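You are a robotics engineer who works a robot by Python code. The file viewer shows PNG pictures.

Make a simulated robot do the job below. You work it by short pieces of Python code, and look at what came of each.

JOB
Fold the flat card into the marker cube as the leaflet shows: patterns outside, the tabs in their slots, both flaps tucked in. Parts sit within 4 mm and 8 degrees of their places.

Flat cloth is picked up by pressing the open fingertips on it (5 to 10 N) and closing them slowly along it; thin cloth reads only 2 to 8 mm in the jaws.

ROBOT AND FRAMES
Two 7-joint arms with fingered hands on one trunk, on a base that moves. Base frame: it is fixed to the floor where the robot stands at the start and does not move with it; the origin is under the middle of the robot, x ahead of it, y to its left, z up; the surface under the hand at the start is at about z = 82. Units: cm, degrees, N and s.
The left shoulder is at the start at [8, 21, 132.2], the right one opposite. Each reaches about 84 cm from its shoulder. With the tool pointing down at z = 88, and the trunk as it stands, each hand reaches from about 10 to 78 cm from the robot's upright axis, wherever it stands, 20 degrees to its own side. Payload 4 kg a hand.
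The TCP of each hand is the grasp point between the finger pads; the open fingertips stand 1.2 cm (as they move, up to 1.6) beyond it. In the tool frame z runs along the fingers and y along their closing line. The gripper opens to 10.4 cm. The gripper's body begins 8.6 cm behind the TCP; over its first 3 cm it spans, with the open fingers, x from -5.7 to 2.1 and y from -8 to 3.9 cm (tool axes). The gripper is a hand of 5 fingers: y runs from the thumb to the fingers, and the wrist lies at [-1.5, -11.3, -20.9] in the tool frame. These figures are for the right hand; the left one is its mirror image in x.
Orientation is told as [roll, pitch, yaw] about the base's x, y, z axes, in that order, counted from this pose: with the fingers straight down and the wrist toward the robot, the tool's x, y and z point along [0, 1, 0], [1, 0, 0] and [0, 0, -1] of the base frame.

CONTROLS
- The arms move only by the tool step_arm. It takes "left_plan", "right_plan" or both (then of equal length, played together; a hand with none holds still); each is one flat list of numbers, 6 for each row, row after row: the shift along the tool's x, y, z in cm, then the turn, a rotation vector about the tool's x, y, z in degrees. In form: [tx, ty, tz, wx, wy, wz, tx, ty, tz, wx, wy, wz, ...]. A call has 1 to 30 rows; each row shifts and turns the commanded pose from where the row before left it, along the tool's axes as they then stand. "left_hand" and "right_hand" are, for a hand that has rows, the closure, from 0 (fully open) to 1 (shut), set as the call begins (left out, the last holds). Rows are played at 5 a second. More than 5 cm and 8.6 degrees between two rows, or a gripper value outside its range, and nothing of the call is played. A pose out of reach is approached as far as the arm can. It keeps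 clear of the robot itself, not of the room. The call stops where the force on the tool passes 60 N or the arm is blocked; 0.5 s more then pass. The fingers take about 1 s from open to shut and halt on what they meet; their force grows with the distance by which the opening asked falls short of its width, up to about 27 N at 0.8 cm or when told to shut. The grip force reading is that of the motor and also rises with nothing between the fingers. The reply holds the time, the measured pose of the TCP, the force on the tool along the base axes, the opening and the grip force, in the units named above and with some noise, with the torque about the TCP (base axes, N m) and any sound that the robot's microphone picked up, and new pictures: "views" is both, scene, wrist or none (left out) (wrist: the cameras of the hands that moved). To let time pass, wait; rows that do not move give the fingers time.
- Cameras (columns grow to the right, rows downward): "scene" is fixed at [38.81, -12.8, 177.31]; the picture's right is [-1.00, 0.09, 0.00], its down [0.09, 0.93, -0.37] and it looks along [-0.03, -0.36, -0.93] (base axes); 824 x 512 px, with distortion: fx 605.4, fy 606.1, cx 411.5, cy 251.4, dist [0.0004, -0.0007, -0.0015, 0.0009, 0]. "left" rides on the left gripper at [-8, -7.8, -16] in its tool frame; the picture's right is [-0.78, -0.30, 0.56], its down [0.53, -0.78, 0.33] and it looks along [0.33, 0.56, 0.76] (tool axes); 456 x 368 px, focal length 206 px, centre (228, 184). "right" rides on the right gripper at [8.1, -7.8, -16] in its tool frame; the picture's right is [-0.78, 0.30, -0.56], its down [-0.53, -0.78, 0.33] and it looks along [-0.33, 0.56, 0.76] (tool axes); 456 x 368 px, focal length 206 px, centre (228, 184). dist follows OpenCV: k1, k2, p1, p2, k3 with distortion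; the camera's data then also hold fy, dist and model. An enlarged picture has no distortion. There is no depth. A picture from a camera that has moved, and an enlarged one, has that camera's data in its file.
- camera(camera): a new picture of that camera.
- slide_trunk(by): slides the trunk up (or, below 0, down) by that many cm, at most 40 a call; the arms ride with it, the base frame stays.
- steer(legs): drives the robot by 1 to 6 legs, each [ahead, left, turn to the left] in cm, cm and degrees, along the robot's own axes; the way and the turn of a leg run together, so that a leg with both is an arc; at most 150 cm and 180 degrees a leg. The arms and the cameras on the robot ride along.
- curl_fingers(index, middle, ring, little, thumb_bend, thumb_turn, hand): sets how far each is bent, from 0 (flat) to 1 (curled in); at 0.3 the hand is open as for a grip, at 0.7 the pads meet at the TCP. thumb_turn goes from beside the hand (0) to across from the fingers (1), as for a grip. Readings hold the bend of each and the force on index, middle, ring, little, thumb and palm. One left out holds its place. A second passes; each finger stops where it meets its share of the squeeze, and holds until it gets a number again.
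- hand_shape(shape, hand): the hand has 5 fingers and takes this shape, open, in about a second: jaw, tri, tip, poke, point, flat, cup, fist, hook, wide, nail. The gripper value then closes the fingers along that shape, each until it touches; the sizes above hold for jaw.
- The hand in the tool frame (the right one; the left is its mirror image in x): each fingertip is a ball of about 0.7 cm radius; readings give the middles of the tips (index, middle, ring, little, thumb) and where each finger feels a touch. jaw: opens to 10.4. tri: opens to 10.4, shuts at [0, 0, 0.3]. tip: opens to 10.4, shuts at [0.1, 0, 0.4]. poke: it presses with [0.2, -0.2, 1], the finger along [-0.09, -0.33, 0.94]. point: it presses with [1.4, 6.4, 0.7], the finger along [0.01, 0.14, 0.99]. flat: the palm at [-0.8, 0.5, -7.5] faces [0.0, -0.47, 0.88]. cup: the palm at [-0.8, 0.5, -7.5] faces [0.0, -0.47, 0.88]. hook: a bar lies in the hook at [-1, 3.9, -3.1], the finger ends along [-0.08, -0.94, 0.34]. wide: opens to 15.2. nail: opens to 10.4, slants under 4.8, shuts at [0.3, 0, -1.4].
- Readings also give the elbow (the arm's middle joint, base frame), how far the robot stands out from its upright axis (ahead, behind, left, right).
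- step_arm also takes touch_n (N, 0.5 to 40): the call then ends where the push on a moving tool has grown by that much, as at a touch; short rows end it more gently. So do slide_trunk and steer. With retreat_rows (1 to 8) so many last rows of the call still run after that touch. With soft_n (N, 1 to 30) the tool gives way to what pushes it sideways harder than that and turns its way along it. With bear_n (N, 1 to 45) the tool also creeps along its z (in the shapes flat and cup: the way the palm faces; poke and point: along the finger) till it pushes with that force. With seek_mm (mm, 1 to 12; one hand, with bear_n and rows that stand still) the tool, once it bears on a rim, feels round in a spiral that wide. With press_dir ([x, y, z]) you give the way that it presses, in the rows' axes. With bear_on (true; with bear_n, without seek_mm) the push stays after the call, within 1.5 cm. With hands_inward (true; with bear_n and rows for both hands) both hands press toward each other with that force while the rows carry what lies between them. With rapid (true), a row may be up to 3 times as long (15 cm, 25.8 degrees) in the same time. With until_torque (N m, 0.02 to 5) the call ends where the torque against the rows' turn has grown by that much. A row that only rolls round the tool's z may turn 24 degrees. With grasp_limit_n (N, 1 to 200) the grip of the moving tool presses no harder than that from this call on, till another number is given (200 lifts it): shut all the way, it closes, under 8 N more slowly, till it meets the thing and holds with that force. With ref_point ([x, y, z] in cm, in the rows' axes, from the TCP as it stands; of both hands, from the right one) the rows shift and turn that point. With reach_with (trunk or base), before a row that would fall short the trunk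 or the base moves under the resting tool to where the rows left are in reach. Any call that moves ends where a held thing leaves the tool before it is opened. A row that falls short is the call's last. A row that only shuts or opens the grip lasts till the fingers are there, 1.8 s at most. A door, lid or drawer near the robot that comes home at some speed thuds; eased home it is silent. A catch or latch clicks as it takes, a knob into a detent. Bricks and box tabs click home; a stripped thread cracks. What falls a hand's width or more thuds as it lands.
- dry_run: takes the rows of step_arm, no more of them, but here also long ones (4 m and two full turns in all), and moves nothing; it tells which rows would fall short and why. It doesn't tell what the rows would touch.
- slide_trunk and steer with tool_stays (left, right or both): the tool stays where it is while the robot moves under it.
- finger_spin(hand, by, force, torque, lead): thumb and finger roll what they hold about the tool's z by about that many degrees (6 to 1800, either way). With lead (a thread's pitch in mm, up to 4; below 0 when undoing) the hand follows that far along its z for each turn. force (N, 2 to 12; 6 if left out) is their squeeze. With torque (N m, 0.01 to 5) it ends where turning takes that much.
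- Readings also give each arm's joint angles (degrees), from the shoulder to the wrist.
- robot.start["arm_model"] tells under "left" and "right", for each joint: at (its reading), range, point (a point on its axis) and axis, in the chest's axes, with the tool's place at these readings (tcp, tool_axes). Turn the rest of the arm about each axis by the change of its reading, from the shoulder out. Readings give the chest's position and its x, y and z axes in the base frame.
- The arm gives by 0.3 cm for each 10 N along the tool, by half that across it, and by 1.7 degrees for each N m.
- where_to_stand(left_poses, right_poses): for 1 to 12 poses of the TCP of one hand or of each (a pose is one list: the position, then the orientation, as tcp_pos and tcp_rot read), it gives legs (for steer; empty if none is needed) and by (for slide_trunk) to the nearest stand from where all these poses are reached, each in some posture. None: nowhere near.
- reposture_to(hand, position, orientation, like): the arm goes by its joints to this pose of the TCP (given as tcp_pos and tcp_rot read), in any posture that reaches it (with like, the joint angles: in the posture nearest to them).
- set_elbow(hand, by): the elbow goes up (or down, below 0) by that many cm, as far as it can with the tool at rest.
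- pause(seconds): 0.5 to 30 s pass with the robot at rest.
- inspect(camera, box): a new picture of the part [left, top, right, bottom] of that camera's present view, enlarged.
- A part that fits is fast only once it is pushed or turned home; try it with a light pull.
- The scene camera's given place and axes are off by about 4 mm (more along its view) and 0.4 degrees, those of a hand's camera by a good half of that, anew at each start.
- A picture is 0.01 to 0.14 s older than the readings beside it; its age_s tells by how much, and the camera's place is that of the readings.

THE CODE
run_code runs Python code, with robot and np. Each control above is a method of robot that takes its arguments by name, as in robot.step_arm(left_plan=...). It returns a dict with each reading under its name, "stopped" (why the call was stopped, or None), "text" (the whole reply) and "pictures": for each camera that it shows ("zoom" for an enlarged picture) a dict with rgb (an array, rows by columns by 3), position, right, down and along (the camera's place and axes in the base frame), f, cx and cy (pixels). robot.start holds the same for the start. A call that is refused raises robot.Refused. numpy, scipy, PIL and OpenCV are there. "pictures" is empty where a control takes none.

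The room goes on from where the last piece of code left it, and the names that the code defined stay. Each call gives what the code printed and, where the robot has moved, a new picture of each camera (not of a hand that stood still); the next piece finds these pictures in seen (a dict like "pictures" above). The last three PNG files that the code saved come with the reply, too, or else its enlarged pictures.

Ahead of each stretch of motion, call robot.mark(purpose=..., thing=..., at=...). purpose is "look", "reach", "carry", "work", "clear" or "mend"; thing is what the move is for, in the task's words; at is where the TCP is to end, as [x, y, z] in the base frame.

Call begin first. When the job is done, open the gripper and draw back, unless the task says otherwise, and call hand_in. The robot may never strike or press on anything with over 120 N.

Request:
begin()

```text
The code runs in /workdir/runs/start0.
t: 0.0
left_tcp_pos: [47.51, -6.14, 105.66]
left_tcp_rot: [0.1, 0.0, 0.1]
left_force: [0.5, 0.5, 0.7]
left_ft_torque: [-0.02, 0.03, -0.01]
left_finger_gap: 10.36
left_gripper_force: 0.0
left_shape: jaw
left_bend: [0.3, 0.3, 0.3, 0.3, 0.3, 0.97]
left_finger forces: [0.1, 0.0, 0.0, 0.0, 0.1, 0.0]
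left_fingertips: [[-0.6, 5.72, 0.28], [1.15, 5.91, 0.43], [2.82, 6.02, 0.02], [4.31, 5.68, -1.96], [0.04, -5.86, 0.24]]
left_joint angles: [-39.5, 35.0, -4.0, 93.5, -22.5, -99.2, 33.9]
left_elbow: [20.25, 11.06, 106.6]
right_tcp_pos: [34.03, -35.73, 107.51]
right_tcp_rot: [0.1, 0.1, 0.0]
right_force: [-0.4, 0.5, 0.2]
right_ft_torque: [0.01, 0.01, -0.02]
right_finger_gap: 10.35
right_gripper_force: 0.1
right_shape: jaw
right_bend: [0.3, 0.3, 0.3, 0.3, 0.3, 0.97]
right_finger forces: [0.0, 0.1, 0.0, 0.0, 0.0, 0.1]
right_fingertips: [[0.64, 5.75, 0.3], [-1.08, 5.92, 0.42], [-2.77, 5.94, 0.06], [-4.33, 5.65, -1.88], [0.03, -5.94, 0.19]]
right_joint angles: [47.4, 15.6, 0.9, 129.4, 29.5, -115.2, -28.3]
right_elbow: [12.22, -25.78, 102.81]
trunk travel left (down, up): [-69.7, 14.3]
robot x, y, heading: [0.11, 0.1, 0.3]
stands out: [55.0, 27.0, 29.9, 42.1]
chest position: [0.15, -0.2, 132.26]
chest axes: [[1.0, 0.0, -0.0019], [0.0, 1.0, 0.0011], [0.0019, -0.0011, 1.0]]
at 0 s; pictures: scene, right, left
```

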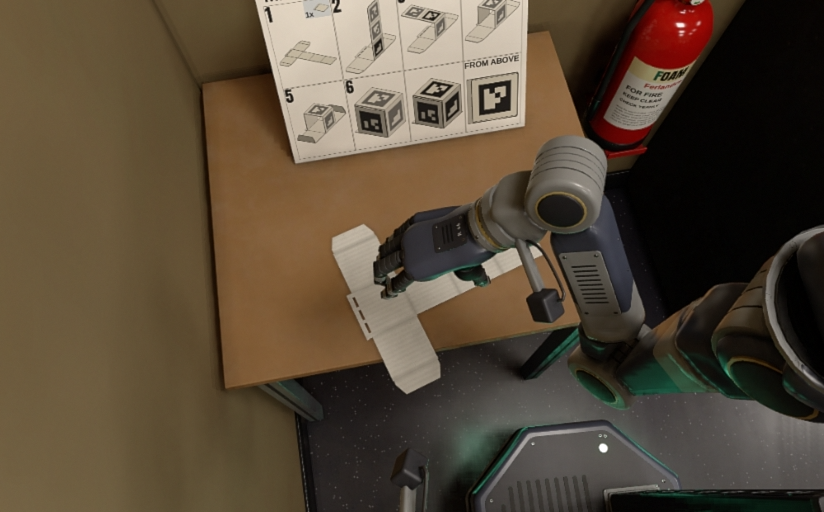

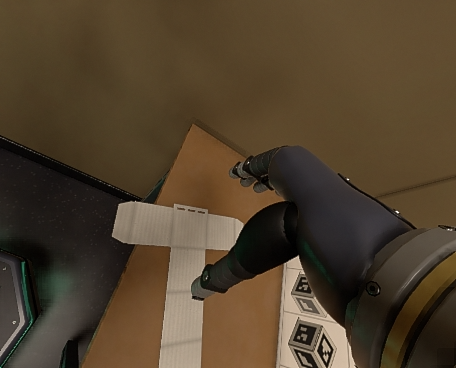

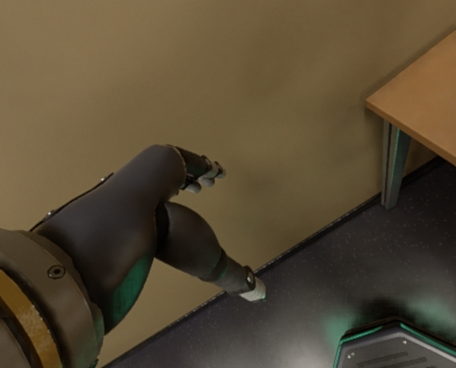

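```python
from PIL import Image
import os, json
print(os.getcwd())
print({k:(v if k not in('pictures','text') else None) for k,v in robot.start.items()})
for k,p in robot.start['pictures'].items():
    print(k,{a:b for a,b in p.items() if a!='rgb'})
r=robot.inspect(camera='scene',box=[250,0,550,170])
print(r['text'])
print({a:b for a,b in r['pictures']['zoom'].items() if a!='rgb'}, r['pictures']['zoom']['rgb'].shape)
r=robot.inspect(camera='scene',box=[300,200,580,410])
r=robot.inspect(camera='right',box=[100,170,260,368])
```

```text
/workdir/runs/start0
{'stopped': None, 'text': None, 't': 0.0, 'left_tcp_pos': [47.51, -6.14, 105.66], 'left_tcp_rot': [0.1, 0.0, 0.1], 'left_force': [0.5, 0.5, 0.7], 'left_ft_torque': [-0.02, 0.03, -0.01], 'left_finger_gap': 10.36, 'left_gripper_force': 0.0, 'left_shape': 'jaw', 'left_bend': [0.3, 0.3, 0.3, 0.3, 0.3, 0.97], 'left_finger forces': [0.1, 0.0, 0.0, 0.0, 0.1, 0.0], 'left_fingertips': [[-0.6, 5.72, 0.28], [1.15, 5.91, 0.43], [2.82, 6.02, 0.02], [4.31, 5.68, -1.96], [0.04, -5.86, 0.24]], 'left_joint angles': [-39.5, 35.0, -4.0, 93.5, -22.5, -99.2, 33.9], 'left_elbow': [20.25, 11.06, 106.6], 'right_tcp_pos': [34.03, -35.73, 107.51], 'right_tcp_rot': [0.1, 0.1, 0.0], 'right_force': [-0.4, 0.5, 0.2], 'right_ft_torque': [0.01, 0.01, -0.02], 'right_finger_gap': 10.35, 'right_gripper_force': 0.1, 'right_shape': 'jaw', 'right_bend': [0.3, 0.3, 0.3, 0.3, 0.3, 0.97], 'right_finger forces': [0.0, 0.1, 0.0, 0.0, 0.0, 0.1], 'right_fingertips': [[0.64, 5.75, 0.3], [-1.08, 5.92, 0.42], [-2.77, 5.94, 0.06], [-4.33, 5.65, -1.88], [0.03, -5.94, 0.19]], 'right_joint angles': [47.4, 15.6, 0.9, 129.4, 29.5, -115.2, -28.3], 'right_elbow': [12.22, -25.78, 102.81], 'trunk travel left (down, up)': [-69.7, 14.3], 'robot x, y, heading': [0.11, 0.1, 0.3],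 'stands out': [55.0, 27.0, 29.9, 42.1], 'chest position': [0.15, -0.2, 132.26], 'chest axes': [[1.0, 0.0, -0.0019], [0.0, 1.0, 0.0011], [0.0019, -0.0011, 1.0]], 'pictures': None, 'arm_model': {'left': {'at': [-39.53, 35.0, -4.02, 93.53, -22.46, -99.23, 33.91], 'range': [[-107.0, 107.0], [-66.0, 124.0], [-147.0, 147.0], [2.0, 147.0], [-164.0, 164.0], [-115.0, 115.0], [-172.0, 172.0]], 'point': [[7.74, 21.15, 7.0], [7.75, 21.15, 0.0], [11.74, 17.85, -7.36], [19.9, 11.31, -25.68], [24.28, 6.84, -18.14], [35.62, -4.38, -5.43], [39.85, -4.39, -11.0]], 'axis': [[-0.0019, 0.0011, 1.0], [-0.6365, -0.7712, -0.0004], [-0.4439, 0.366, 0.8179], [-0.6792, -0.7328, -0.0407], [-0.556, 0.55, -0.6232], [-0.4447, -0.8303, -0.3359], [-0.6039, 0.001, 0.797]], 'slides': [False, False, False, False, False, False, False], 'tcp': [47.02, -5.91, -26.32], 'tool_axes': [[0.0, 1.0, -0.0012], [1.0, 0.0, 0.0027], [0.0027, -0.0012, -1.0]]}, 'right': {'at': [47.35, 15.56, 0.9, 129.44, 29.51, -115.16, -28.34], 'range': [[-107.0, 107.0], [-66.0, 124.0], [-147.0, 147.0], [2.0, 147.0], [-164.0, 164.0], [-115.0, 115.0], [-172.0, 172.0]], 'point': [[7.74, -20.85, 7.05], [7.75, -20.85, 0.05], [9.4, -22.64, -8.62], [11.98, -25.37, -29.38], [14.51, -28.27, -20.36], [22.22, -37.02, -3.62], [26.45, -37.03, -9.2]], 'axis': [[0.0019, -0.0011, -1.0], [-0.7355, -0.6775, -0.0006], [0.1836, -0.1984, -0.9628], [-0.7456, -0.6663, -0.0049], [0.378, -0.429, 0.8204], [-0.3787, -0.8803, -0.2859], [0.604, -0.001, -0.797]], 'slides': [False, False, False, False, False, False, False], 'tcp': [33.62, -35.54, -24.51], 'tool_axes': [[0.0003, 1.0, -0.001], [1.0, -0.0003, 0.0027], [0.0027, -0.001, -1.0]]}}}
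scene {'position': array([ 38.81, -12.8 , 177.31]), 'right': array([-0.9955,  0.0949,  0.    ]), 'down': array([ 0.0883,  0.9266, -0.3654]), 'along': array([-0.0347, -0.3638, -0.9308]), 'f': 605.4, 'cx': 411.5, 'cy': 251.4, 'fy': 606.1, 'dist': array([ 0.0004, -0.0007, -0.0015,  0.0009,  0.    ]), 'model': 'radial', 'age_s': 0.127}
right {'position': array([ 26.29, -27.64, 123.31]), 'right': array([ 0.2977, -0.7766,  0.5552]), 'down': array([-0.7774, -0.5348, -0.3311]), 'along': array([ 0.554, -0.333, -0.763]), 'f': 206.5, 'cx': 228.0, 'cy': 184.0, 'age_s': 0.103}
left {'position': array([ 39.7 , -14.15, 121.74]), 'right': array([-0.297 , -0.7748, -0.5581]), 'down': array([-0.777 ,  0.5359, -0.3302]), 'along': array([ 0.5549,  0.3356, -0.7611]), 'f': 206.5, 'cx': 228.0, 'cy': 184.0, 'age_s': 0.109}
2.75 times; it has an f, cx and cy of its own
{'position': array([ 38.81, -12.8 , 177.31]), 'right': array([-0.9955,  0.0949,  0.    ]), 'down': array([ 0.0883,  0.9266, -0.3654]), 'along': array([-0.0347, -0.3638, -0.9308]), 'f': 1663.4, 'cx': 443.8, 'cy': 711.3, 'age_s': 0.127} (511, 824, 3)
at 0 s; pictures: 002_zoom.png, 003_zoom.png, 004_zoom.png
```

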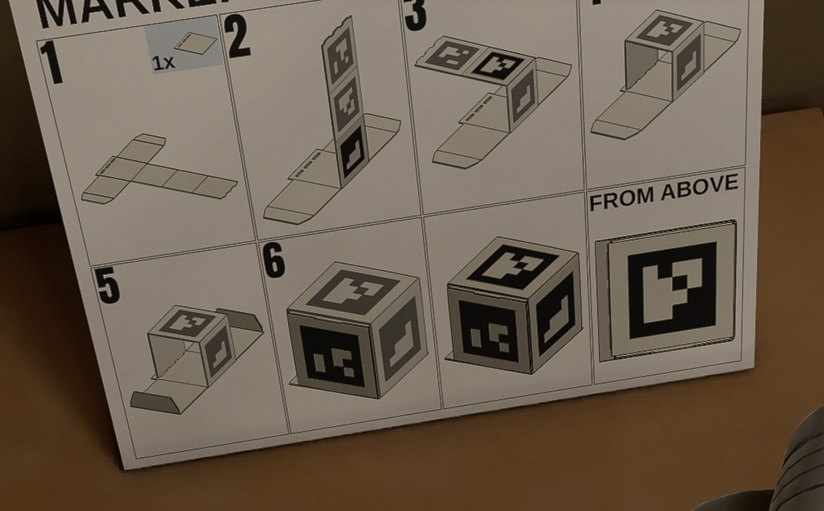

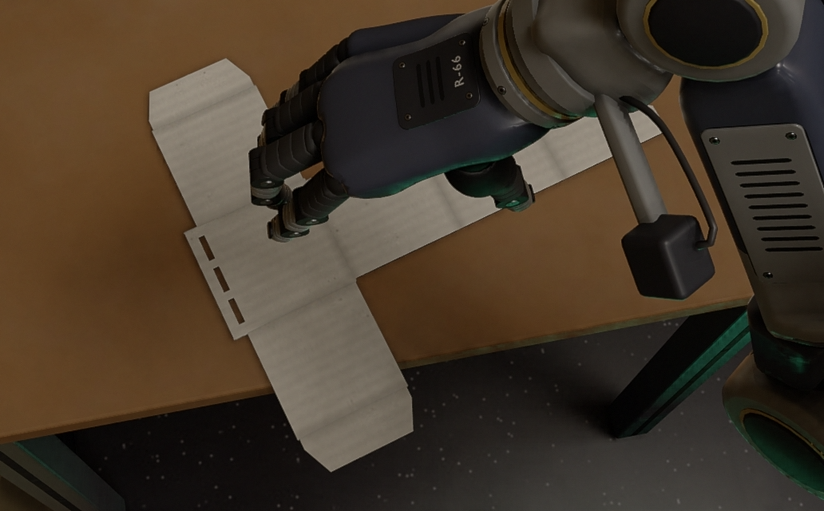

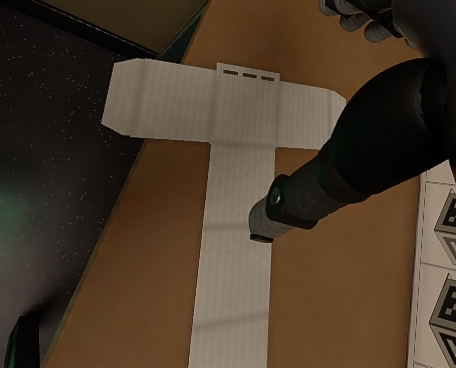

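```python
def zoom(cam,box,name=None,gain=1.0):
    r=robot.inspect(camera=cam,box=box)
    p=r['pictures']['zoom']
    if name:
        im=np.clip(p['rgb'].astype(float)*gain,0,255).astype(np.uint8)
        Image.fromarray(im).save(name)
    return p
zoom('scene',[265,0,410,90],'a.png',1.6)
zoom('scene',[395,0,540,90],'b.png',1.6)
zoom('scene',[280,75,425,165],'c.png',1.6)
```

```text
at 0 s; pictures: a.png, b.png, c.png
```

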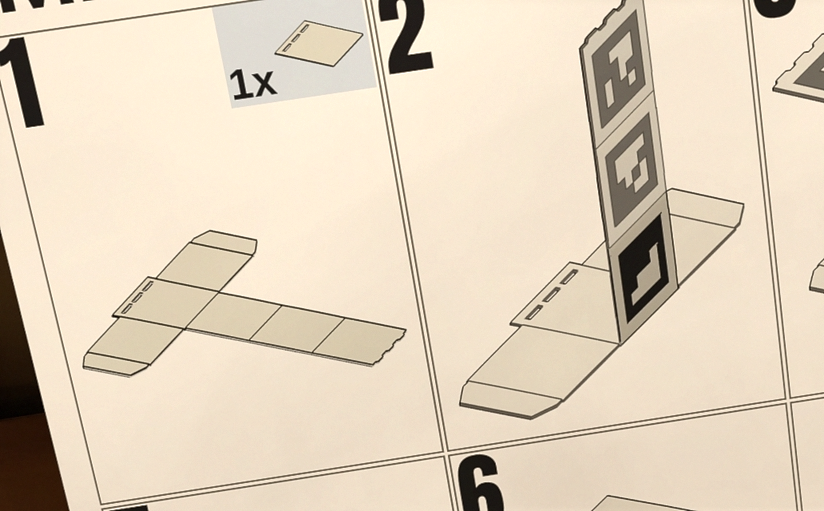

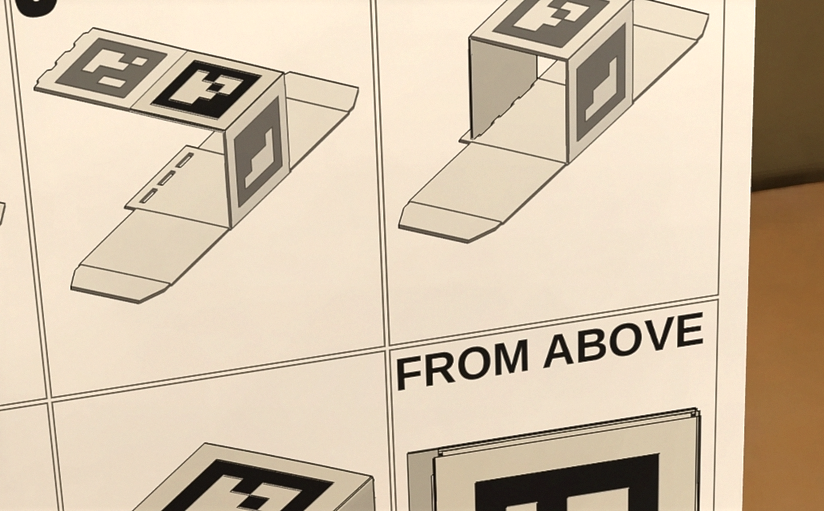

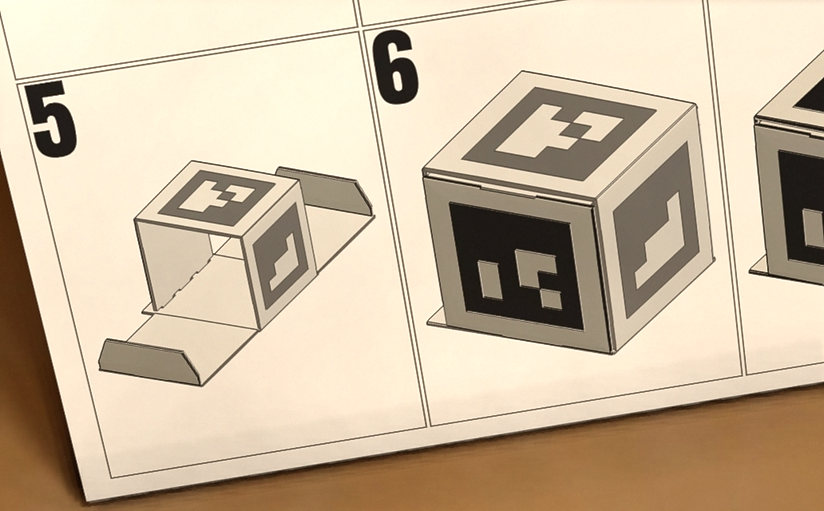

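```python
zoom('scene',[395,50,540,140],'a.png',1.6)
zoom('scene',[320,270,450,400],'b.png',1.4)
zoom('scene',[470,220,580,300],'c.png',1.4)
```

```text
at 0 s; pictures: a.png, b.png, c.png
```

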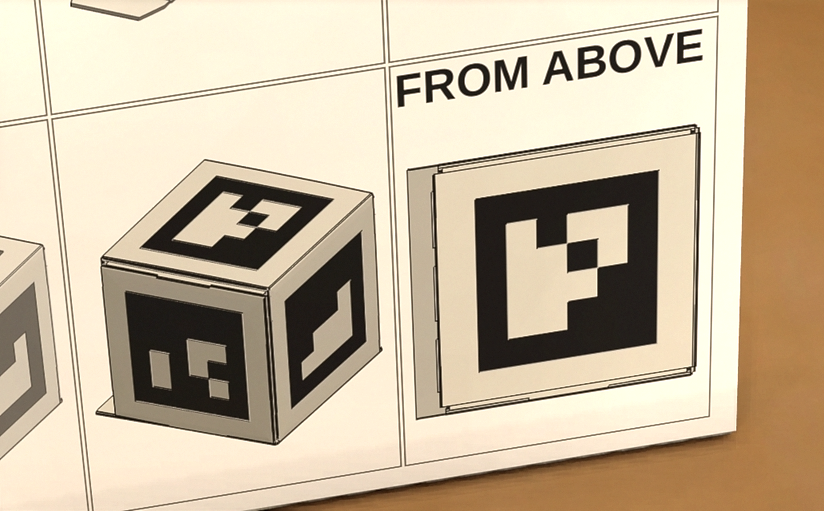

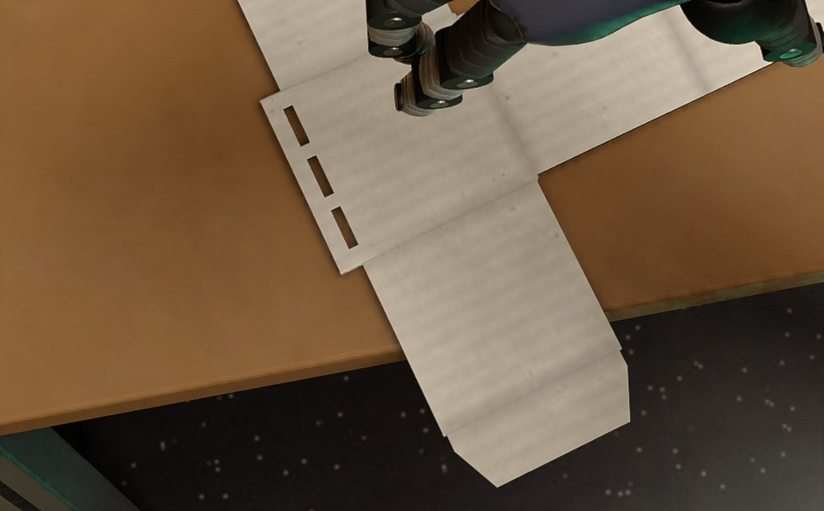

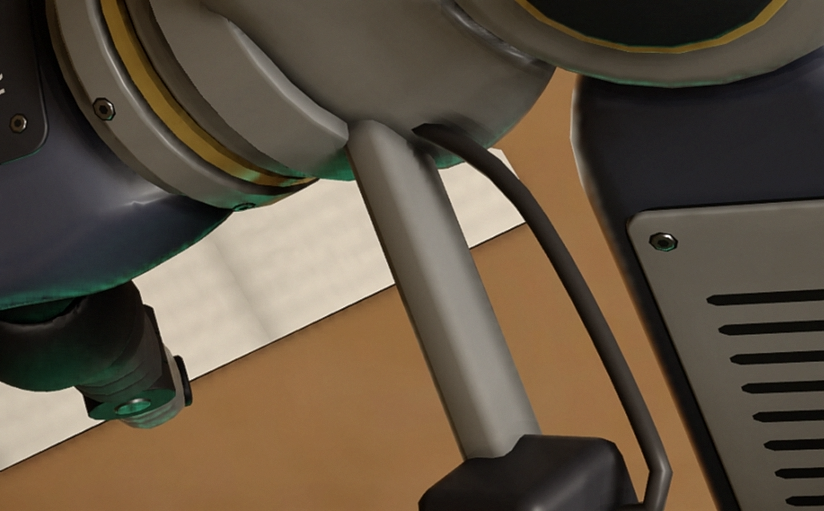

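```python
import cv2
def ray(p,u,v):
    fy=p.get('fy',p['f'])
    x=(u-p['cx'])/p['f']; y=(v-p['cy'])/fy
    if 'dist' in p:
        K=np.array([[p['f'],0,p['cx']],[0,fy,p['cy']],[0,0,1]])
        x,y=cv2.undistortPoints(np.array([[[u,v]]],float),K,np.array(p['dist'],float))[0,0]
    d=np.array(p['along'])+x*np.array(p['right'])+y*np.array(p['down'])
    return np.array(p['position'],float),d/np.linalg.norm(d)
def onz(p,u,v,z):
    o,d=ray(p,u,v); return o+d*(z-o[2])/d[2]
def proj(p,P):
    q=np.array(P,float)-p['position']
    z=q@p['along']
    return np.array([p['cx']+p['f']*(q@p['right'])/z,p['cy']+p.get('fy',p['f'])*(q@p['down'])/z])
def tri(rays):
    A=np.zeros((3,3));b=np.zeros(3)
    for o,d in rays:
        M=np.eye(3)-np.outer(d,d);A+=M;b+=M@o
    P=np.linalg.solve(A,b)
    return P,[round(float(np.linalg.norm(np.cross(P-o,d))),2) for o,d in rays]
np.set_printoptions(precision=2,suppress=True)
ps=zoom('scene',[320,270,450,400],'a.png',1.4)
pr=zoom('right',[105,185,255,265],'b.png',1.5)
ps2=zoom('scene',[310,210,430,310],'c.png',1.4)
for n,(u,v) in dict(b_far_r=(260,100),b_far_l=(342,275),b_near_l=(538,177),w_l_far0=(363,265),wl_crease_far=(444,436),wl_crease_near=(621,349),fl_far=(498,487),fl_near=(630,422)).items():
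    print(n,onz(ps,u,v,82.2))
S=robot.start['pictures']['scene']
for n,(u,v) in dict(t_far_l=(225,388),t_far_r=(202,84),t_near_r=(549,31),t_l=(578,322),leaf1=(296,162),leaf2=(526,126)).items():
    print(n,onz(S,u,v,82))
print(ps['rgb'].shape,pr['rgb'].shape)
```

```text
b_far_r [ 46.65 -43.25  82.2 ]
b_far_l [ 43.75 -35.52  82.2 ]
b_near_l [ 35.43 -38.85  82.2 ]
w_l_far0 [ 42.87 -35.85  82.2 ]
wl_crease_far [ 40.17 -28.67  82.2 ]
wl_crease_near [ 32.81 -31.44  82.2 ]
fl_far [ 38.23 -26.49  82.2 ]
fl_near [ 32.77 -28.52  82.2 ]
t_far_l [ 66.31 -30.09  82.  ]
t_far_r [ 71.6 -87.7  82. ]
t_near_r [  3.91 -93.81  82.  ]
t_l [  9.63 -35.29  82.  ]
leaf1 [ 54.27 -69.15  82.  ]
leaf2 [ 11.96 -72.67  82.  ]
(511, 824, 3) (368, 456, 3)
at 0 s; pictures: a.png, b.png, c.png
```

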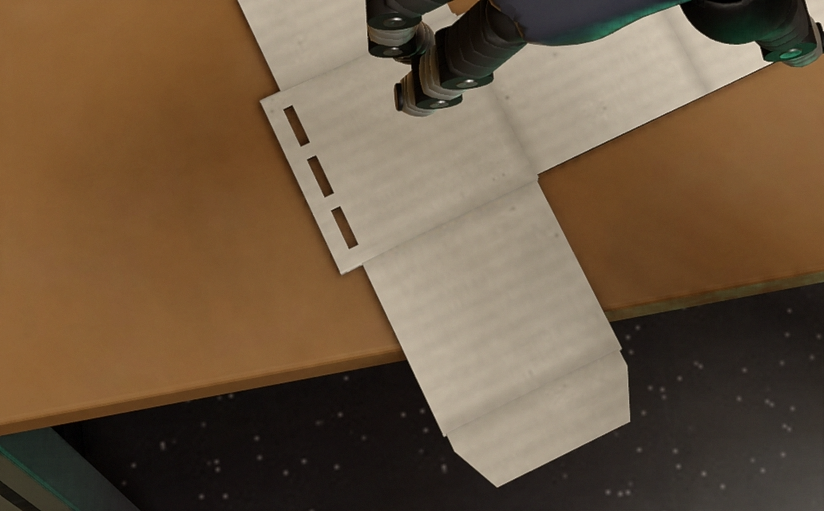

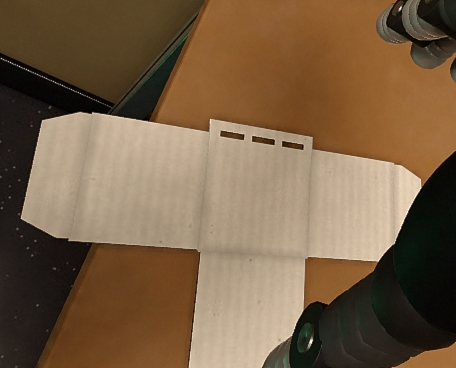

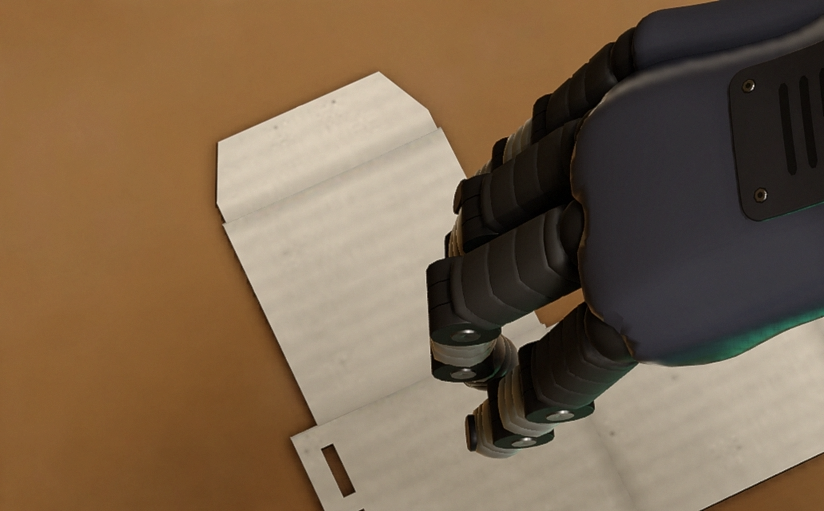

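```python
pairs=dict(b_far_r=((260,100),(312.5,137)),b_far_l=((342,275),(209.5,119)),b_near_l=((538,177),(199,250)),wl_crease_far=((444,436),(92,113)),wl_crease_near=((621,349),(68,240)),fl_far=((498,487),(42,120)),fl_near=((630,422),(21,218)))
for n,(a,b) in pairs.items():
    print(n,tri([ray(ps,*a),ray(pr,*b)]))
for n,(u,v) in dict(fr_far=(218,142),fr_near=(379,71),fr_far0=(217,206),fr_near0=(431,112),wr_far=(223,224),wr_near=(441,128),wr_root_far=(317,425),wr_root_near=(546,325),b_far_r=(290,437)).items():
    print(n,onz(ps2,u,v,82.2))
print('wall foot',onz(S,297,425,0),onz(S,304,505,0))
Lp=robot.start['pictures']['left']
print('wall foot L',onz(Lp,105,366,0),onz(Lp,378,195,0), 'table corner',tri([ray(Lp,366,99),ray(S,225,388)]))
pz=zoom('right',[120,280,260,368],'a.png',1.5)
pz2=zoom('scene',[500,215,580,275],'b.png',1.5)
pz3=zoom('scene',[335,280,395,345],'c.png',1.5)
```

```text
b_far_r (array([ 46.63, -43.05,  82.6 ]), [0.07, 0.07])
b_far_l (array([ 43.74, -35.45,  82.54]), [0.01, 0.01])
b_near_l (array([ 35.47, -38.52,  83.52]), [0.03, 0.03])
wl_crease_far (array([ 40.2 , -28.74,  82.28]), [0.09, 0.09])
wl_crease_near (array([ 32.89, -31.43,  82.81]), [0.11, 0.11])
fl_far (array([ 38.29, -26.56,  82.48]), [0.12, 0.12])
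fl_near (array([ 32.89, -28.6 ,  82.58]), [0.17, 0.17])
fr_far [ 48.49 -53.73  82.2 ]
fr_near [ 42.99 -55.8   82.2 ]
fr_far0 [ 48.64 -51.44  82.2 ]
fr_near0 [ 41.36 -54.14  82.2 ]
wr_far [ 48.47 -50.78  82.2 ]
wr_near [ 41.07 -53.53  82.2 ]
wr_root_far [ 45.79 -43.57  82.2 ]
wr_root_near [ 38.17 -46.26  82.2 ]
b_far_r [ 46.68 -43.25  82.2 ]
wall foot [ 69.5  -32.64   0.  ] [ 68.18 -11.51   0.  ]
wall foot L [ 47.65 200.58   0.  ] [ 70.31 -34.58   0.  ] table corner (array([ 66.12, -29.93,  82.71]), [0.03, 0.03])
at 0 s; pictures: a.png, b.png, c.png
```

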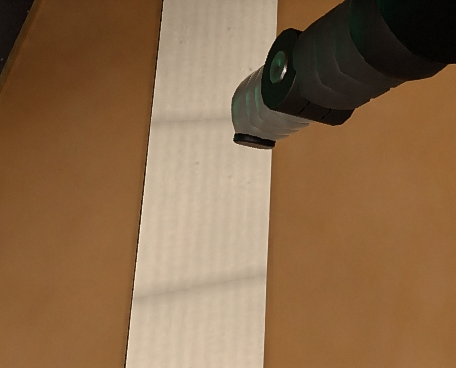

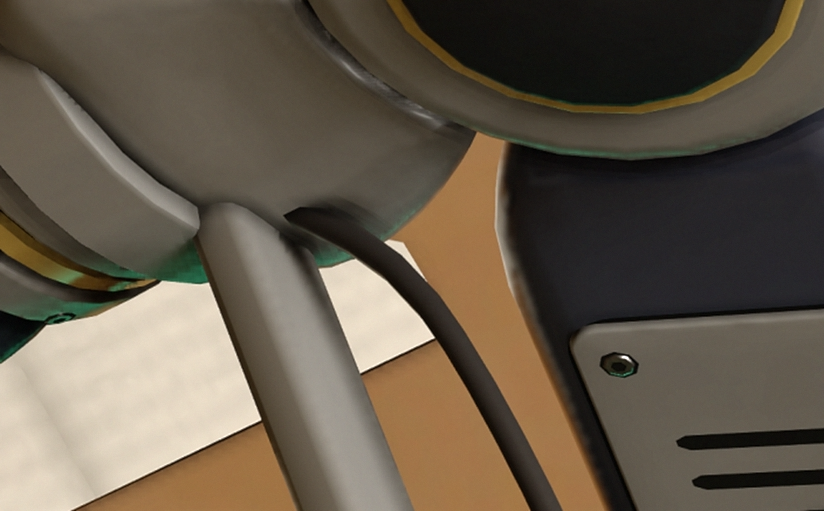

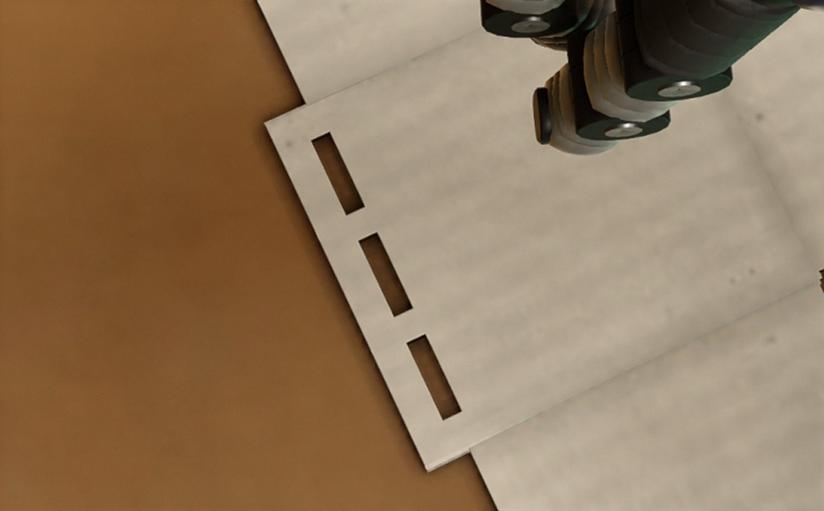

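```python
from scipy.spatial.transform import Rotation as Rot
from scipy.optimize import least_squares
R0=np.array([[0,1,0],[1,0,0],[0,0,-1.]])
def rpy2R(r): return Rot.from_euler('xyz',r,degrees=True).as_matrix()@R0
def R2rpy(R): return Rot.from_matrix(R@R0.T).as_euler('xyz',degrees=True)
def rv(ax,deg): 
    ax=np.array(ax,float); return Rot.from_rotvec(ax/np.linalg.norm(ax)*np.radians(deg)).as_matrix()
Z=np.array([0,0,1.])
def dirv(a): return np.array([np.cos(np.radians(a)),np.sin(np.radians(a)),0])
AM=robot.start['arm_model']
def _rot(a,t):
    c,s=np.cos(t),np.sin(t);K=np.array([[0,-a[2],a[1]],[a[2],0,-a[0]],[-a[1],a[0],0]])
    return np.eye(3)+s*K+(1-c)*K@K
def fk(h,q):
    m=AM[h];R=np.eye(3);t=np.zeros(3);pts=[];axs=[]
    for i in range(7):
        a=np.array(m['axis'][i]);a=a/np.linalg.norm(a);p=np.array(m['point'][i])
        pts.append(R@p+t);axs.append(R@a)
        Ri=_rot(a,np.radians(q[i]-m['at'][i]))
        t=t+R@(p-Ri@p);R=R@Ri
    return R@np.array(m['tcp'])+t,R@np.array(m['tool_axes']).T,np.array(pts),np.array(axs)
def ik(h,p,R,q0,w=0.02,iters=40,qpref=None):
    lim=np.array(AM[h]['range']);q=np.array(q0,float)
    for it in range(iters):
        P,Rc,pts,axs=fk(h,q)
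        e=np.r_[p-P,20*Rot.from_matrix(R@Rc.T).as_rotvec()]
        J=np.vstack([np.cross(axs,P-pts).T,20*axs.T])
        mid=lim.mean(1);half=(lim[:,1]-lim[:,0])/2
        s=(q-mid)/half
        g=-w*(s**7)*5
        if qpref is not None: g=g+w*np.radians(qpref-q)
        free=np.ones(7,bool)
        for _ in range(3):
            Jf=J*free
            Ji=Jf.T@np.linalg.inv(Jf@Jf.T+0.3*np.eye(6))
            dq=Ji@e+(np.eye(7)-Ji@Jf)@(g*free)
            dq=np.degrees(dq);mx=np.abs(dq).max()
            if mx>15:dq*=15/mx
            bad=((q+dq<lim[:,0])|(q+dq>lim[:,1]))&free
            if not bad.any():break
            free&=~bad
        q=np.clip(q+dq,lim[:,0],lim[:,1])
        if np.linalg.norm(e)<0.02 and it>4:break
    return q,np.linalg.norm(e)
for h in('left','right'):
    P,Rc,pts,axs=fk(h,AM[h]['at']);print(np.linalg.norm(np.diff(pts,axis=0),axis=1),np.linalg.norm(pts[3]-pts[1]),np.linalg.norm(pts[5]-pts[3]))
def rectify(p,o,U,V,ur,vr,s=30):
    us=np.arange(ur[0],ur[1],1/s);vs=np.arange(vr[1],vr[0],-1/s)
    P=np.array(o)+us[None,:,None]*U+vs[:,None,None]*V
    q=P-p['position'];z=q@p['along']
    mx=(p['cx']+p['f']*(q@p['right'])/z).astype(np.float32);my=(p['cy']+p.get('fy',p['f'])*(q@p['down'])/z).astype(np.float32)
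    return cv2.remap(p['rgb'],mx,my,cv2.INTER_CUBIC)
def grid(im,ur,vr,s,step=1):
    im=im.copy()
    for u in np.arange(np.ceil(ur[0]),ur[1],step):
        for v in np.arange(np.ceil(vr[0]),vr[1],step):
            cv2.circle(im,(int(round((u-ur[0])*s)),int(round((vr[1]-v)*s))),1,(255,0,0) if (u%4 or v%4) else (0,0,255),-1)
    return im
ZC=82.4
for n,(u,v) in dict(b_far_r=(264,123),b_far_l=(426,470),s1a=(311,141),s1b=(330,132),s1c=(364,207),s1d=(346,215),s3a=(407,343),s3b=(425,334),s3c=(461,412),s3d=(443,420),wl=(470,449),wr=(303,102)).items():
    print(n,onz(pz3,u,v,ZC))
pall=robot.inspect(camera='scene',box=[320,210,560,400])['pictures']['zoom']
th=20.5;U=dirv(th);V=dirv(th+90);o=np.array([40.5,-40.9,ZC])
im=rectify(pall,o,U,V,(-32,8),(-16,16),30)
Image.fromarray(grid(np.clip(im*1.4,0,255).astype(np.uint8),(-32,8),(-16,16),30)).save('a.png')
```

```text
[ 7.    9.   21.09  9.8  20.4   6.99] 30.065104357044895 30.055897923702098
[ 7.    9.01 21.1   9.81 20.4   7.  ] 30.074045288254787 30.069215154373417
b_far_r [ 46.66 -43.16  82.4 ]
b_far_l [ 43.8  -35.51  82.4 ]
s1a [ 45.71 -42.68  82.4 ]
s1b [ 45.3  -42.84  82.4 ]
s1c [ 44.7  -41.15  82.4 ]
s1d [ 45.08 -41.02  82.4 ]
s3a [ 44.01 -38.19  82.4 ]
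s3b [ 43.63 -38.34  82.4 ]
s3c [ 43.01 -36.64  82.4 ]
s3d [ 43.38 -36.51  82.4 ]
wl [ 42.88 -35.86  82.4 ]
wr [ 45.82 -43.54  82.4 ]
at 0 s; pictures: a.png
```

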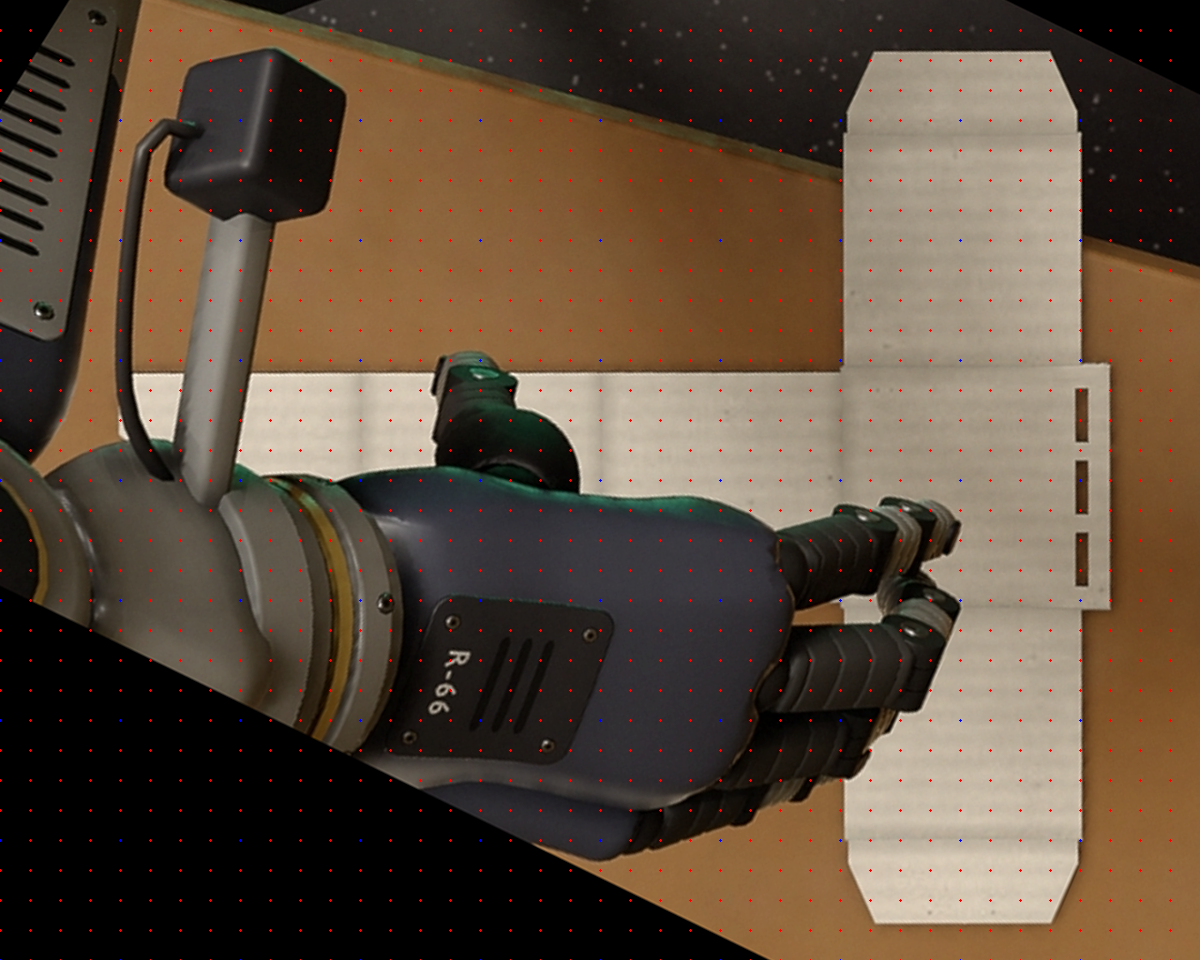

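```python
ZT=82.2
def chest(st):
    x,y,psi,zc=st
    return np.array([x,y,zc]),rv(Z,psi)
def ikw(h,st,p,R,q0,**k):
    c,Rc=chest(st);q,e=ik(h,Rc.T@(p-c),Rc.T@R,q0,**k)
    pts=fk(h,q)[2]@Rc.T+c
    return q,e,pts
def dn(phi,U):
    c,s=np.cos(np.radians(phi)),np.sin(np.radians(phi));return -U*c+Z*s,Z*c+U*s
def panel_pose(C,th,ang,s,v):
    U=dirv(th);V=dirv(th+90);p=np.array(C)-4*U;phi=0
    for i,a in enumerate(ang):
        phi+=a;d,n=dn(phi,U)
        p=p+d*(8 if i<len(ang)-1 else s)
    return p+v*V,d,n,V
def evalpath(h,st,poses,q0s,verbose=False):
    best=None
    lim=np.array(AM[h]['range'])
    for q0 in q0s:
        q=q0;mx=0;mg=999;out=[]
        for i,(p,R) in enumerate(poses):
            q,e,pts=ikw(h,st,p,R,q,iters=80 if i==0 else 30,w=0.05)
            mx=max(mx,e);mg=min(mg,np.minimum(q-lim[:,0],lim[:,1]-q).min());out.append((q,e,pts))
        if best is None or (mx,-mg)<(best[0],-best[1]) : best=(mx if mx>0.1 else 0,mg,out)
    if verbose:
        for q,e,pts in best[2]: print(np.round(q),round(e,2),'elb',np.round(pts[3]),'wr',np.round(pts[5]))
    return best
C=np.array([36,-41,82.3]);th=-85
path=[(a,0) for a in range(0,91,15)]+[(90,a) for a in range(15,121,15)]
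poses=[]
for a in path:
    p,d,n,V=panel_pose(C,th,a,5.5,-2);poses.append((p,np.c_[d,n,V]))
qr=np.array(AM['right']['at']);ql=np.array(AM['left']['at'])
for st in [(18,6,-70,115),(10,0,-55,115),(5,0,-40,115),(20,10,-85,115),(5,0,-40,125),(0,0,-30,120)]:
    b=evalpath('right',st,poses,[qr],verbose=st in[(18,6,-70,115),(5,0,-40,115)]);print(st,b[0],b[1])
p=zoom('scene',[540,0,824,330],'a.png',5)
print(onz(S,628,190,0),onz(S,680,300,0))
```

```text
[  42.   -8.  -41.   63.  123.  -97. -126.] 0.02 elb [ 2. -3. 86.] wr [ 12. -27.  71.]
[  43.  -18.  -35.   76.  120.  -90. -107.] 0.0 elb [ 4.  2. 87.] wr [ 12. -25.  74.]
[ 42. -24. -33.  87. 117. -80. -89.] 0.0 elb [ 5.  5. 88.] wr [ 11. -23.  78.]
[ 42. -28. -33.  97. 112. -67. -70.] 0.0 elb [ 6.  6. 89.] wr [ 11. -23.  83.]
[ 40. -27. -34. 105. 103. -54. -48.] 0.0 elb [ 5.  6. 89.] wr [ 11. -23.  87.]
[ 36. -21. -35. 110.  88. -43. -18.] 0.0 elb [ 3.  4. 88.] wr [ 12. -25.  91.]
[ 36. -12. -39. 112.  67. -39.  19.] 0.0 elb [ 2. -0. 86.] wr [ 12. -28.  94.]
[ 38.  -6. -43. 114.  50. -45.  51.] 0.0 elb [ 1. -4. 85.] wr [ 12. -29.  97.]
[ 38.   2. -45. 113.  43. -54.  76.] 0.0 elb [-0. -8. 85.] wr [ 12. -31.  99.]
[ 36.  11. -45. 110.  44. -63.  94.] 0.0 elb [ -2. -12.  85.] wr [ 12. -34. 101.]
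[ 34.  19. -44. 105.  50. -71. 108.] 0.0 elb [ -2. -16.  86.] wr [ 13. -37. 102.]
[ 32.  25. -42.  99.  57. -77. 118.] 0.0 elb [ -3. -19.  87.] wr [ 13. -40. 102.]
[ 31.  29. -41.  91.  65. -83. 126.] 0.0 elb [ -3. -21.  88.] wr [ 13. -43. 102.]
[ 29.  33. -41.  84.  73. -87. 134.] 0.0 elb [ -3. -23.  89.] wr [ 13. -46. 100.]
[ 29.  35. -42.  76.  81. -91. 140.] 0.0 elb [ -3. -24.  90.] wr [ 14. -48.  98.]
(18, 6, -70, 115) 0 17.738906713254494
(10, 0, -55, 115) 11.764371823658403 6.801742547175422
[  54.  -24.  -33.   70.  121.  -93. -139.] 0.01 elb [-3. -7. 88.] wr [ 12. -27.  71.]
[  54.  -33.  -31.   81.  121.  -85. -123.] 0.0 elb [-2. -3. 91.] wr [ 12. -25.  74.]
[  55.  -40.  -30.   91.  121.  -76. -108.] 0.0 elb [-2. -0. 93.] wr [ 11. -23.  78.]
[ 54. -45. -31. 101. 119. -63. -93.] 0.0 elb [-2.  1. 95.] wr [ 11. -23.  83.]
[ 52. -46. -33. 109. 115. -48. -75.] 0.0 elb [-3.  2. 95.] wr [ 11. -23.  87.]
[ 45. -41. -35. 116. 104. -28. -48.] 0.0 elb [-5. -0. 93.] wr [ 12. -25.  91.]
[ 41. -32. -35. 121.  62. -20.  11.] 0.01 elb [-6. -4. 91.] wr [ 12. -28.  94.]
[ 60. -36. -46. 124.  39. -36.  38.] 0.0 elb [-1. -2. 92.] wr [ 12. -29.  97.]
[ 72. -34. -55. 126.  26. -51.  59.] 0.0 elb [ 3. -4. 91.] wr [ 12. -31.  99.]
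[ 81. -26. -65. 125.  21. -64.  81.] 0.01 elb [ 3. -8. 88.] wr [ 12. -34. 101.]
[ 91. -12. -78. 122.  25. -74. 105.] 0.02 elb [  0. -15.  86.] wr [ 13. -37. 102.]
[103. -18. -82. 119.  28. -87. 109.] 2.49 elb [  4. -14.  87.] wr [ 12. -39. 101.]
[ 76.  18. -71. 112.  53. -75. 142.] 0.01 elb [ -8. -28.  86.] wr [ 13. -43. 102.]
[ 70.  19. -63. 106.  62. -80. 147.] 0.0 elb [ -7. -29.  86.] wr [ 13. -46. 100.]
[ 67.  20. -58.  99.  71. -84. 153.] 0.0 elb [ -7. -29.  86.] wr [ 14. -48.  98.]
(5, 0, -40, 115) 2.4946878393811702 4.18282646325504
(20, 10, -85, 115) 0 16.93894667141072
(5, 0, -40, 125) 0 12.731238117987232
(0, 0, -30, 120) 0 21.386773020713406
[-40.36 -96.8    0.  ] [-47.73 -58.45   0.  ]
at 0 s; pictures: a.png
```

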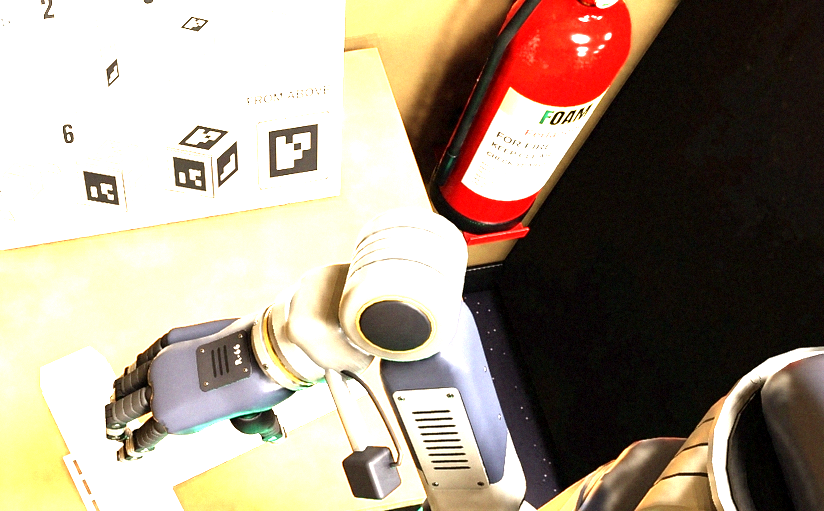

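```python
STATE=dict(robot.start)
def upd(r):
    for k,v in r.items():
        if k not in('pictures','text'):STATE[k]=v
    return r
def pose(h): return np.array(STATE[h+'_tcp_pos'],float),rpy2R(STATE[h+'_tcp_rot'])
def rows(start,poses):
    p,R=start;out=[]
    for P,Q in poses:
        out+=list(R.T@(P-p))+list(np.degrees(Rot.from_matrix(R.T@Q).as_rotvec()));p,R=P,Q
    return [float(x) for x in out]
def slerp(Ra,Rb,t): return Ra@Rot.from_rotvec(t*Rot.from_matrix(Ra.T@Rb).as_rotvec()).as_matrix()
def ang(Ra,Rb): return np.degrees(np.linalg.norm(Rot.from_matrix(Ra.T@Rb).as_rotvec()))
def down(yaw,pitch=0,roll=0):
    # yaw: world direction of tool y; pitch>0: fingers point toward y (wrist lower); roll>0: hand leans to its left
    return rv(Z,yaw)@rv([1,0,0],-roll)@rv([0,1,0],-pitch)@R0
def emu(st,ps):
    c,Rc=chest(st);c0=np.array(STATE['chest position']);R0c=np.array(STATE['chest axes']).T
    return [(c0+R0c@Rc.T@(p-c),R0c@Rc.T@R) for p,R in ps]
C=np.array([33,-41.2,82.3]);th=-86
path=[(a,0) for a in range(0,91,15)]+[(90,a) for a in range(15,116,20)]
rp=[]
for a in path:
    p,d,n,V=panel_pose(C,th,a,5.5,-2);rp.append((p,np.c_[d,n,V]))
Rd=down(0,0,-15)
U=dirv(th);V=dirv(th+90)
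pre=[(np.array([43.4,-48.6,86]),Rd),(np.array([43.4,-48.6,83.3]),Rd),(np.array([33,-50,83.3]),Rd),(C-8*V+[0,0,1],Rd),(np.array([23,-26,89]),down(2,30,0)),(rp[0][0]-6*V,rp[0][1])]
for st in [(14,4,-62,120),(16,8,-70,120),(8,4,-50,120),(4,2,-40,122),(14,10,-75,118)]:
    r=robot.dry_run(right_plan=rows(pose('right'),emu(st,pre+rp)))
    print(st,r['text'])
print({k:v for k,v in r.items() if k!='text'})
```

```text
(14, 4, -62, 120) every row is in reach
right fingertips at the last pose, as now bent (base frame): [[47.3, -5.7, 94.6], [45.9, -5.0, 95.2], [44.3, -4.7, 96.0], [42.4, -6.0, 96.8], [51.3, -7.6, 105.5]]
(16, 8, -70, 120) right hand would fall short: row 1, 2 (row 1: joint 4 at its end (1 is at the shoulder); short by 0.7 cm and 1.0 degrees; another posture of the arm reaches the last pose; with reach_with the robot looks for a place from which the rows are in reach)
right fingertips at the last pose, as now bent (base frame): [[50.7, -2.4, 94.6], [49.2, -1.8, 95.2], [47.6, -1.8, 96.0], [45.8, -3.3, 96.8], [54.9, -3.7, 105.5]]
(8, 4, -50, 120) every row is in reach
right fingertips at the last pose, as now bent (base frame): [[48.9, -10.9, 94.6], [47.7, -9.8, 95.2], [46.2, -9.3, 96.0], [44.1, -10.0, 96.8], [52.4, -13.5, 105.5]]
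(4, 2, -40, 122) every row is in reach
right fingertips at the last pose, as now bent (base frame): [[48.1, -15.1, 92.6], [47.1, -13.9, 93.3], [45.7, -13.1, 94.0], [43.5, -13.5, 94.8], [51.1, -18.3, 103.5]]
(14, 10, -75, 118) right hand would fall short: row 1, 2, 3 (row 1: the arm would meet the other arm; short by 5.1 cm and 6.0 degrees; another posture of the arm reaches the last pose; with reach_with the robot looks for a place from which the rows are in reach)
right fingertips at the last pose, as now bent (base frame): [[53.1, 3.5, 96.6], [51.6, 3.9, 97.2], [50.0, 3.8, 98.0], [48.4, 2.2, 98.8], [57.4, 2.5, 107.5]]
{'stopped': None, 'right hand would fall short': 'row 1, 2, 3 (row 1: the arm would meet the other arm; short by 5.1 cm and 6.0 degrees; another posture of the arm reaches the last pose; with reach_with the robot looks for a place from which the rows are in reach)', 'right fingertips at the last pose, as now bent (base frame)': [[53.1, 3.5, 96.6], [51.6, 3.9, 97.2], [50.0, 3.8, 98.0], [48.4, 2.2, 98.8], [57.4, 2.5, 107.5]], 'pictures': {}}
at 0 s; pictures: scene
```

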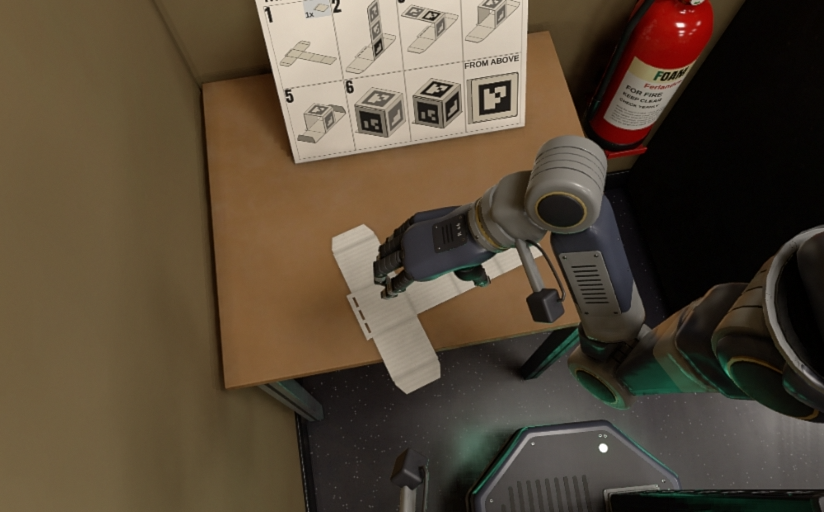

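```python
def show(r,keys=('tcp_pos','tcp_rot','force','ft_torque','finger_gap','finger forces','elbow','joint angles'),hands=('left','right')):
    upd(r)
    print('t',r.get('t'),'stopped',r.get('stopped'),{k:v for k,v in r.items() if not k.startswith(('left_','right_')) and k not in('t','stopped','text','pictures','chest axes','stands out','trunk travel left (down, up)')})
    for h in hands:
        print(' ',h,{k:r.get(h+'_'+k) for k in keys})
robot.mark(purpose='reach',thing='flat card',at=[31,-41,94])
r=robot.steer(legs=[[10.8,10.9,-62]]);show(r)
r=robot.slide_trunk(by=-11);show(r)
r=robot.hand_shape(shape='poke',hand='left');upd(r)
r=robot.hand_shape(shape='poke',hand='right');print(r['text']);upd(r)
```

```text
t 3.0 stopped None {'robot x, y, heading': [13.75, 3.45, -60.9], 'chest position': [14.05, 3.64, 132.17]}
  left {'tcp_pos': [31.58, -40.57, 105.65], 'tcp_rot': [0.2, 0.0, -60.9], 'force': [0.1, -0.3, 0.4], 'ft_torque': [0.0, 0.01, 0.01], 'finger_gap': 10.36, 'finger forces': [0.1, 0.0, 0.0, 0.1, 0.0, 0.1], 'elbow': [33.69, -8.32, 106.59], 'joint angles': [-39.6, 35.0, -4.1, 93.5, -22.5, -99.3, 33.9]}
  right {'tcp_pos': [-0.72, -43.23, 107.44], 'tcp_rot': [0.1, 0.1, -60.9], 'force': [0.6, 0.1, -0.2], 'ft_torque': [0.0, 0.0, 0.0], 'finger_gap': 10.35, 'finger forces': [0.0, 0.0, 0.0, 0.1, 0.1, 0.0], 'elbow': [-2.31, -19.27, 102.64], 'joint angles': [47.4, 15.7, 0.9, 129.4, 29.6, -115.3, -28.3]}
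t 4.9 stopped None {'robot x, y, heading': [13.74, 3.46, -60.9], 'chest position': [13.98, 3.67, 121.31]}
  left {'tcp_pos': [31.57, -40.48, 94.73], 'tcp_rot': [0.2, 0.0, -60.9], 'force': [0.3, 0.1, -0.6], 'ft_torque': [0.01, 0.05, -0.01], 'finger_gap': 10.36, 'finger forces': [0.0, 0.0, 0.1, 0.0, 0.0, 0.0], 'elbow': [33.73, -8.05, 95.47], 'joint angles': [-39.4, 34.9, -4.3, 93.5, -22.4, -99.2, 34.1]}
  right {'tcp_pos': [-0.67, -43.25, 96.43], 'tcp_rot': [0.1, 0.1, -60.9], 'force': [-1.6, -0.5, 0.2], 'ft_torque': [-0.03, -0.02, 0.0], 'finger_gap': 10.35, 'finger forces': [0.0, 0.0, 0.1, 0.0, 0.0, 0.0], 'elbow': [-2.46, -19.14, 92.21], 'joint angles': [47.4, 15.4, 0.8, 129.3, 29.5, -115.0, -28.4]}
t: 8.1
left_tcp_pos: [31.57, -40.5, 94.68]
left_tcp_rot: [0.2, 0.0, -60.9]
left_force: [0.1, -0.5, -0.5]
left_ft_torque: [0.0, 0.01, -0.03]
left_finger_gap: 0.0
left_gripper_force: 0.0
left_shape: poke
left_bend: [0.71, 0.93, 0.95, 0.96, 1.0, 1.0]
left_finger forces: [0.0, 0.1, 0.0, 0.0, 0.0, 0.0]
left_fingertips: [[-0.22, 0.0, 0.27], [0.87, -0.31, -4.71], [2.42, -0.68, -5.51], [3.69, -0.83, -6.15], [-0.59, -0.22, -4.11]]
left_joint angles: [-39.4, 34.8, -4.2, 93.4, -22.4, -99.1, 34.1]
left_elbow: [33.73, -8.05, 95.47]
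right_tcp_pos: [-0.69, -43.26, 96.38]
right_tcp_rot: [0.1, 0.1, -60.9]
right_force: [0.2, 0.6, 0.3]
right_ft_torque: [-0.01, 0.02, -0.01]
right_finger_gap: 0.02
right_gripper_force: 0.0
right_shape: poke
right_bend: [0.7, 0.9, 0.91, 0.92, 1.0, 0.92]
right_finger forces: [0.0, 0.0, 0.1, 0.0, 0.0, 0.0]
right_fingertips: [[0.17, 0.37, 0.41], [-0.93, -0.29, -4.23], [-2.55, -0.73, -4.96], [-3.78, -0.94, -5.5], [1.22, -0.04, -3.69]]
right_joint angles: [47.5, 15.4, 0.8, 129.3, 29.5, -114.9, -28.4]
right_elbow: [-2.39, -18.85, 91.96]
trunk travel left (down, up): [-58.7, 25.3]
robot x, y, heading: [13.74, 3.46, -60.9]
stands out: [51.6, 27.0, 30.0, 42.1]
chest position: [13.97, 3.66, 121.31]
chest axes: [[0.4867, -0.8736, -0.0018], [0.8736, 0.4867, 0.0011], [-0.0001, -0.0021, 1.0]]
at 8 s; pictures: scene, right, left
```

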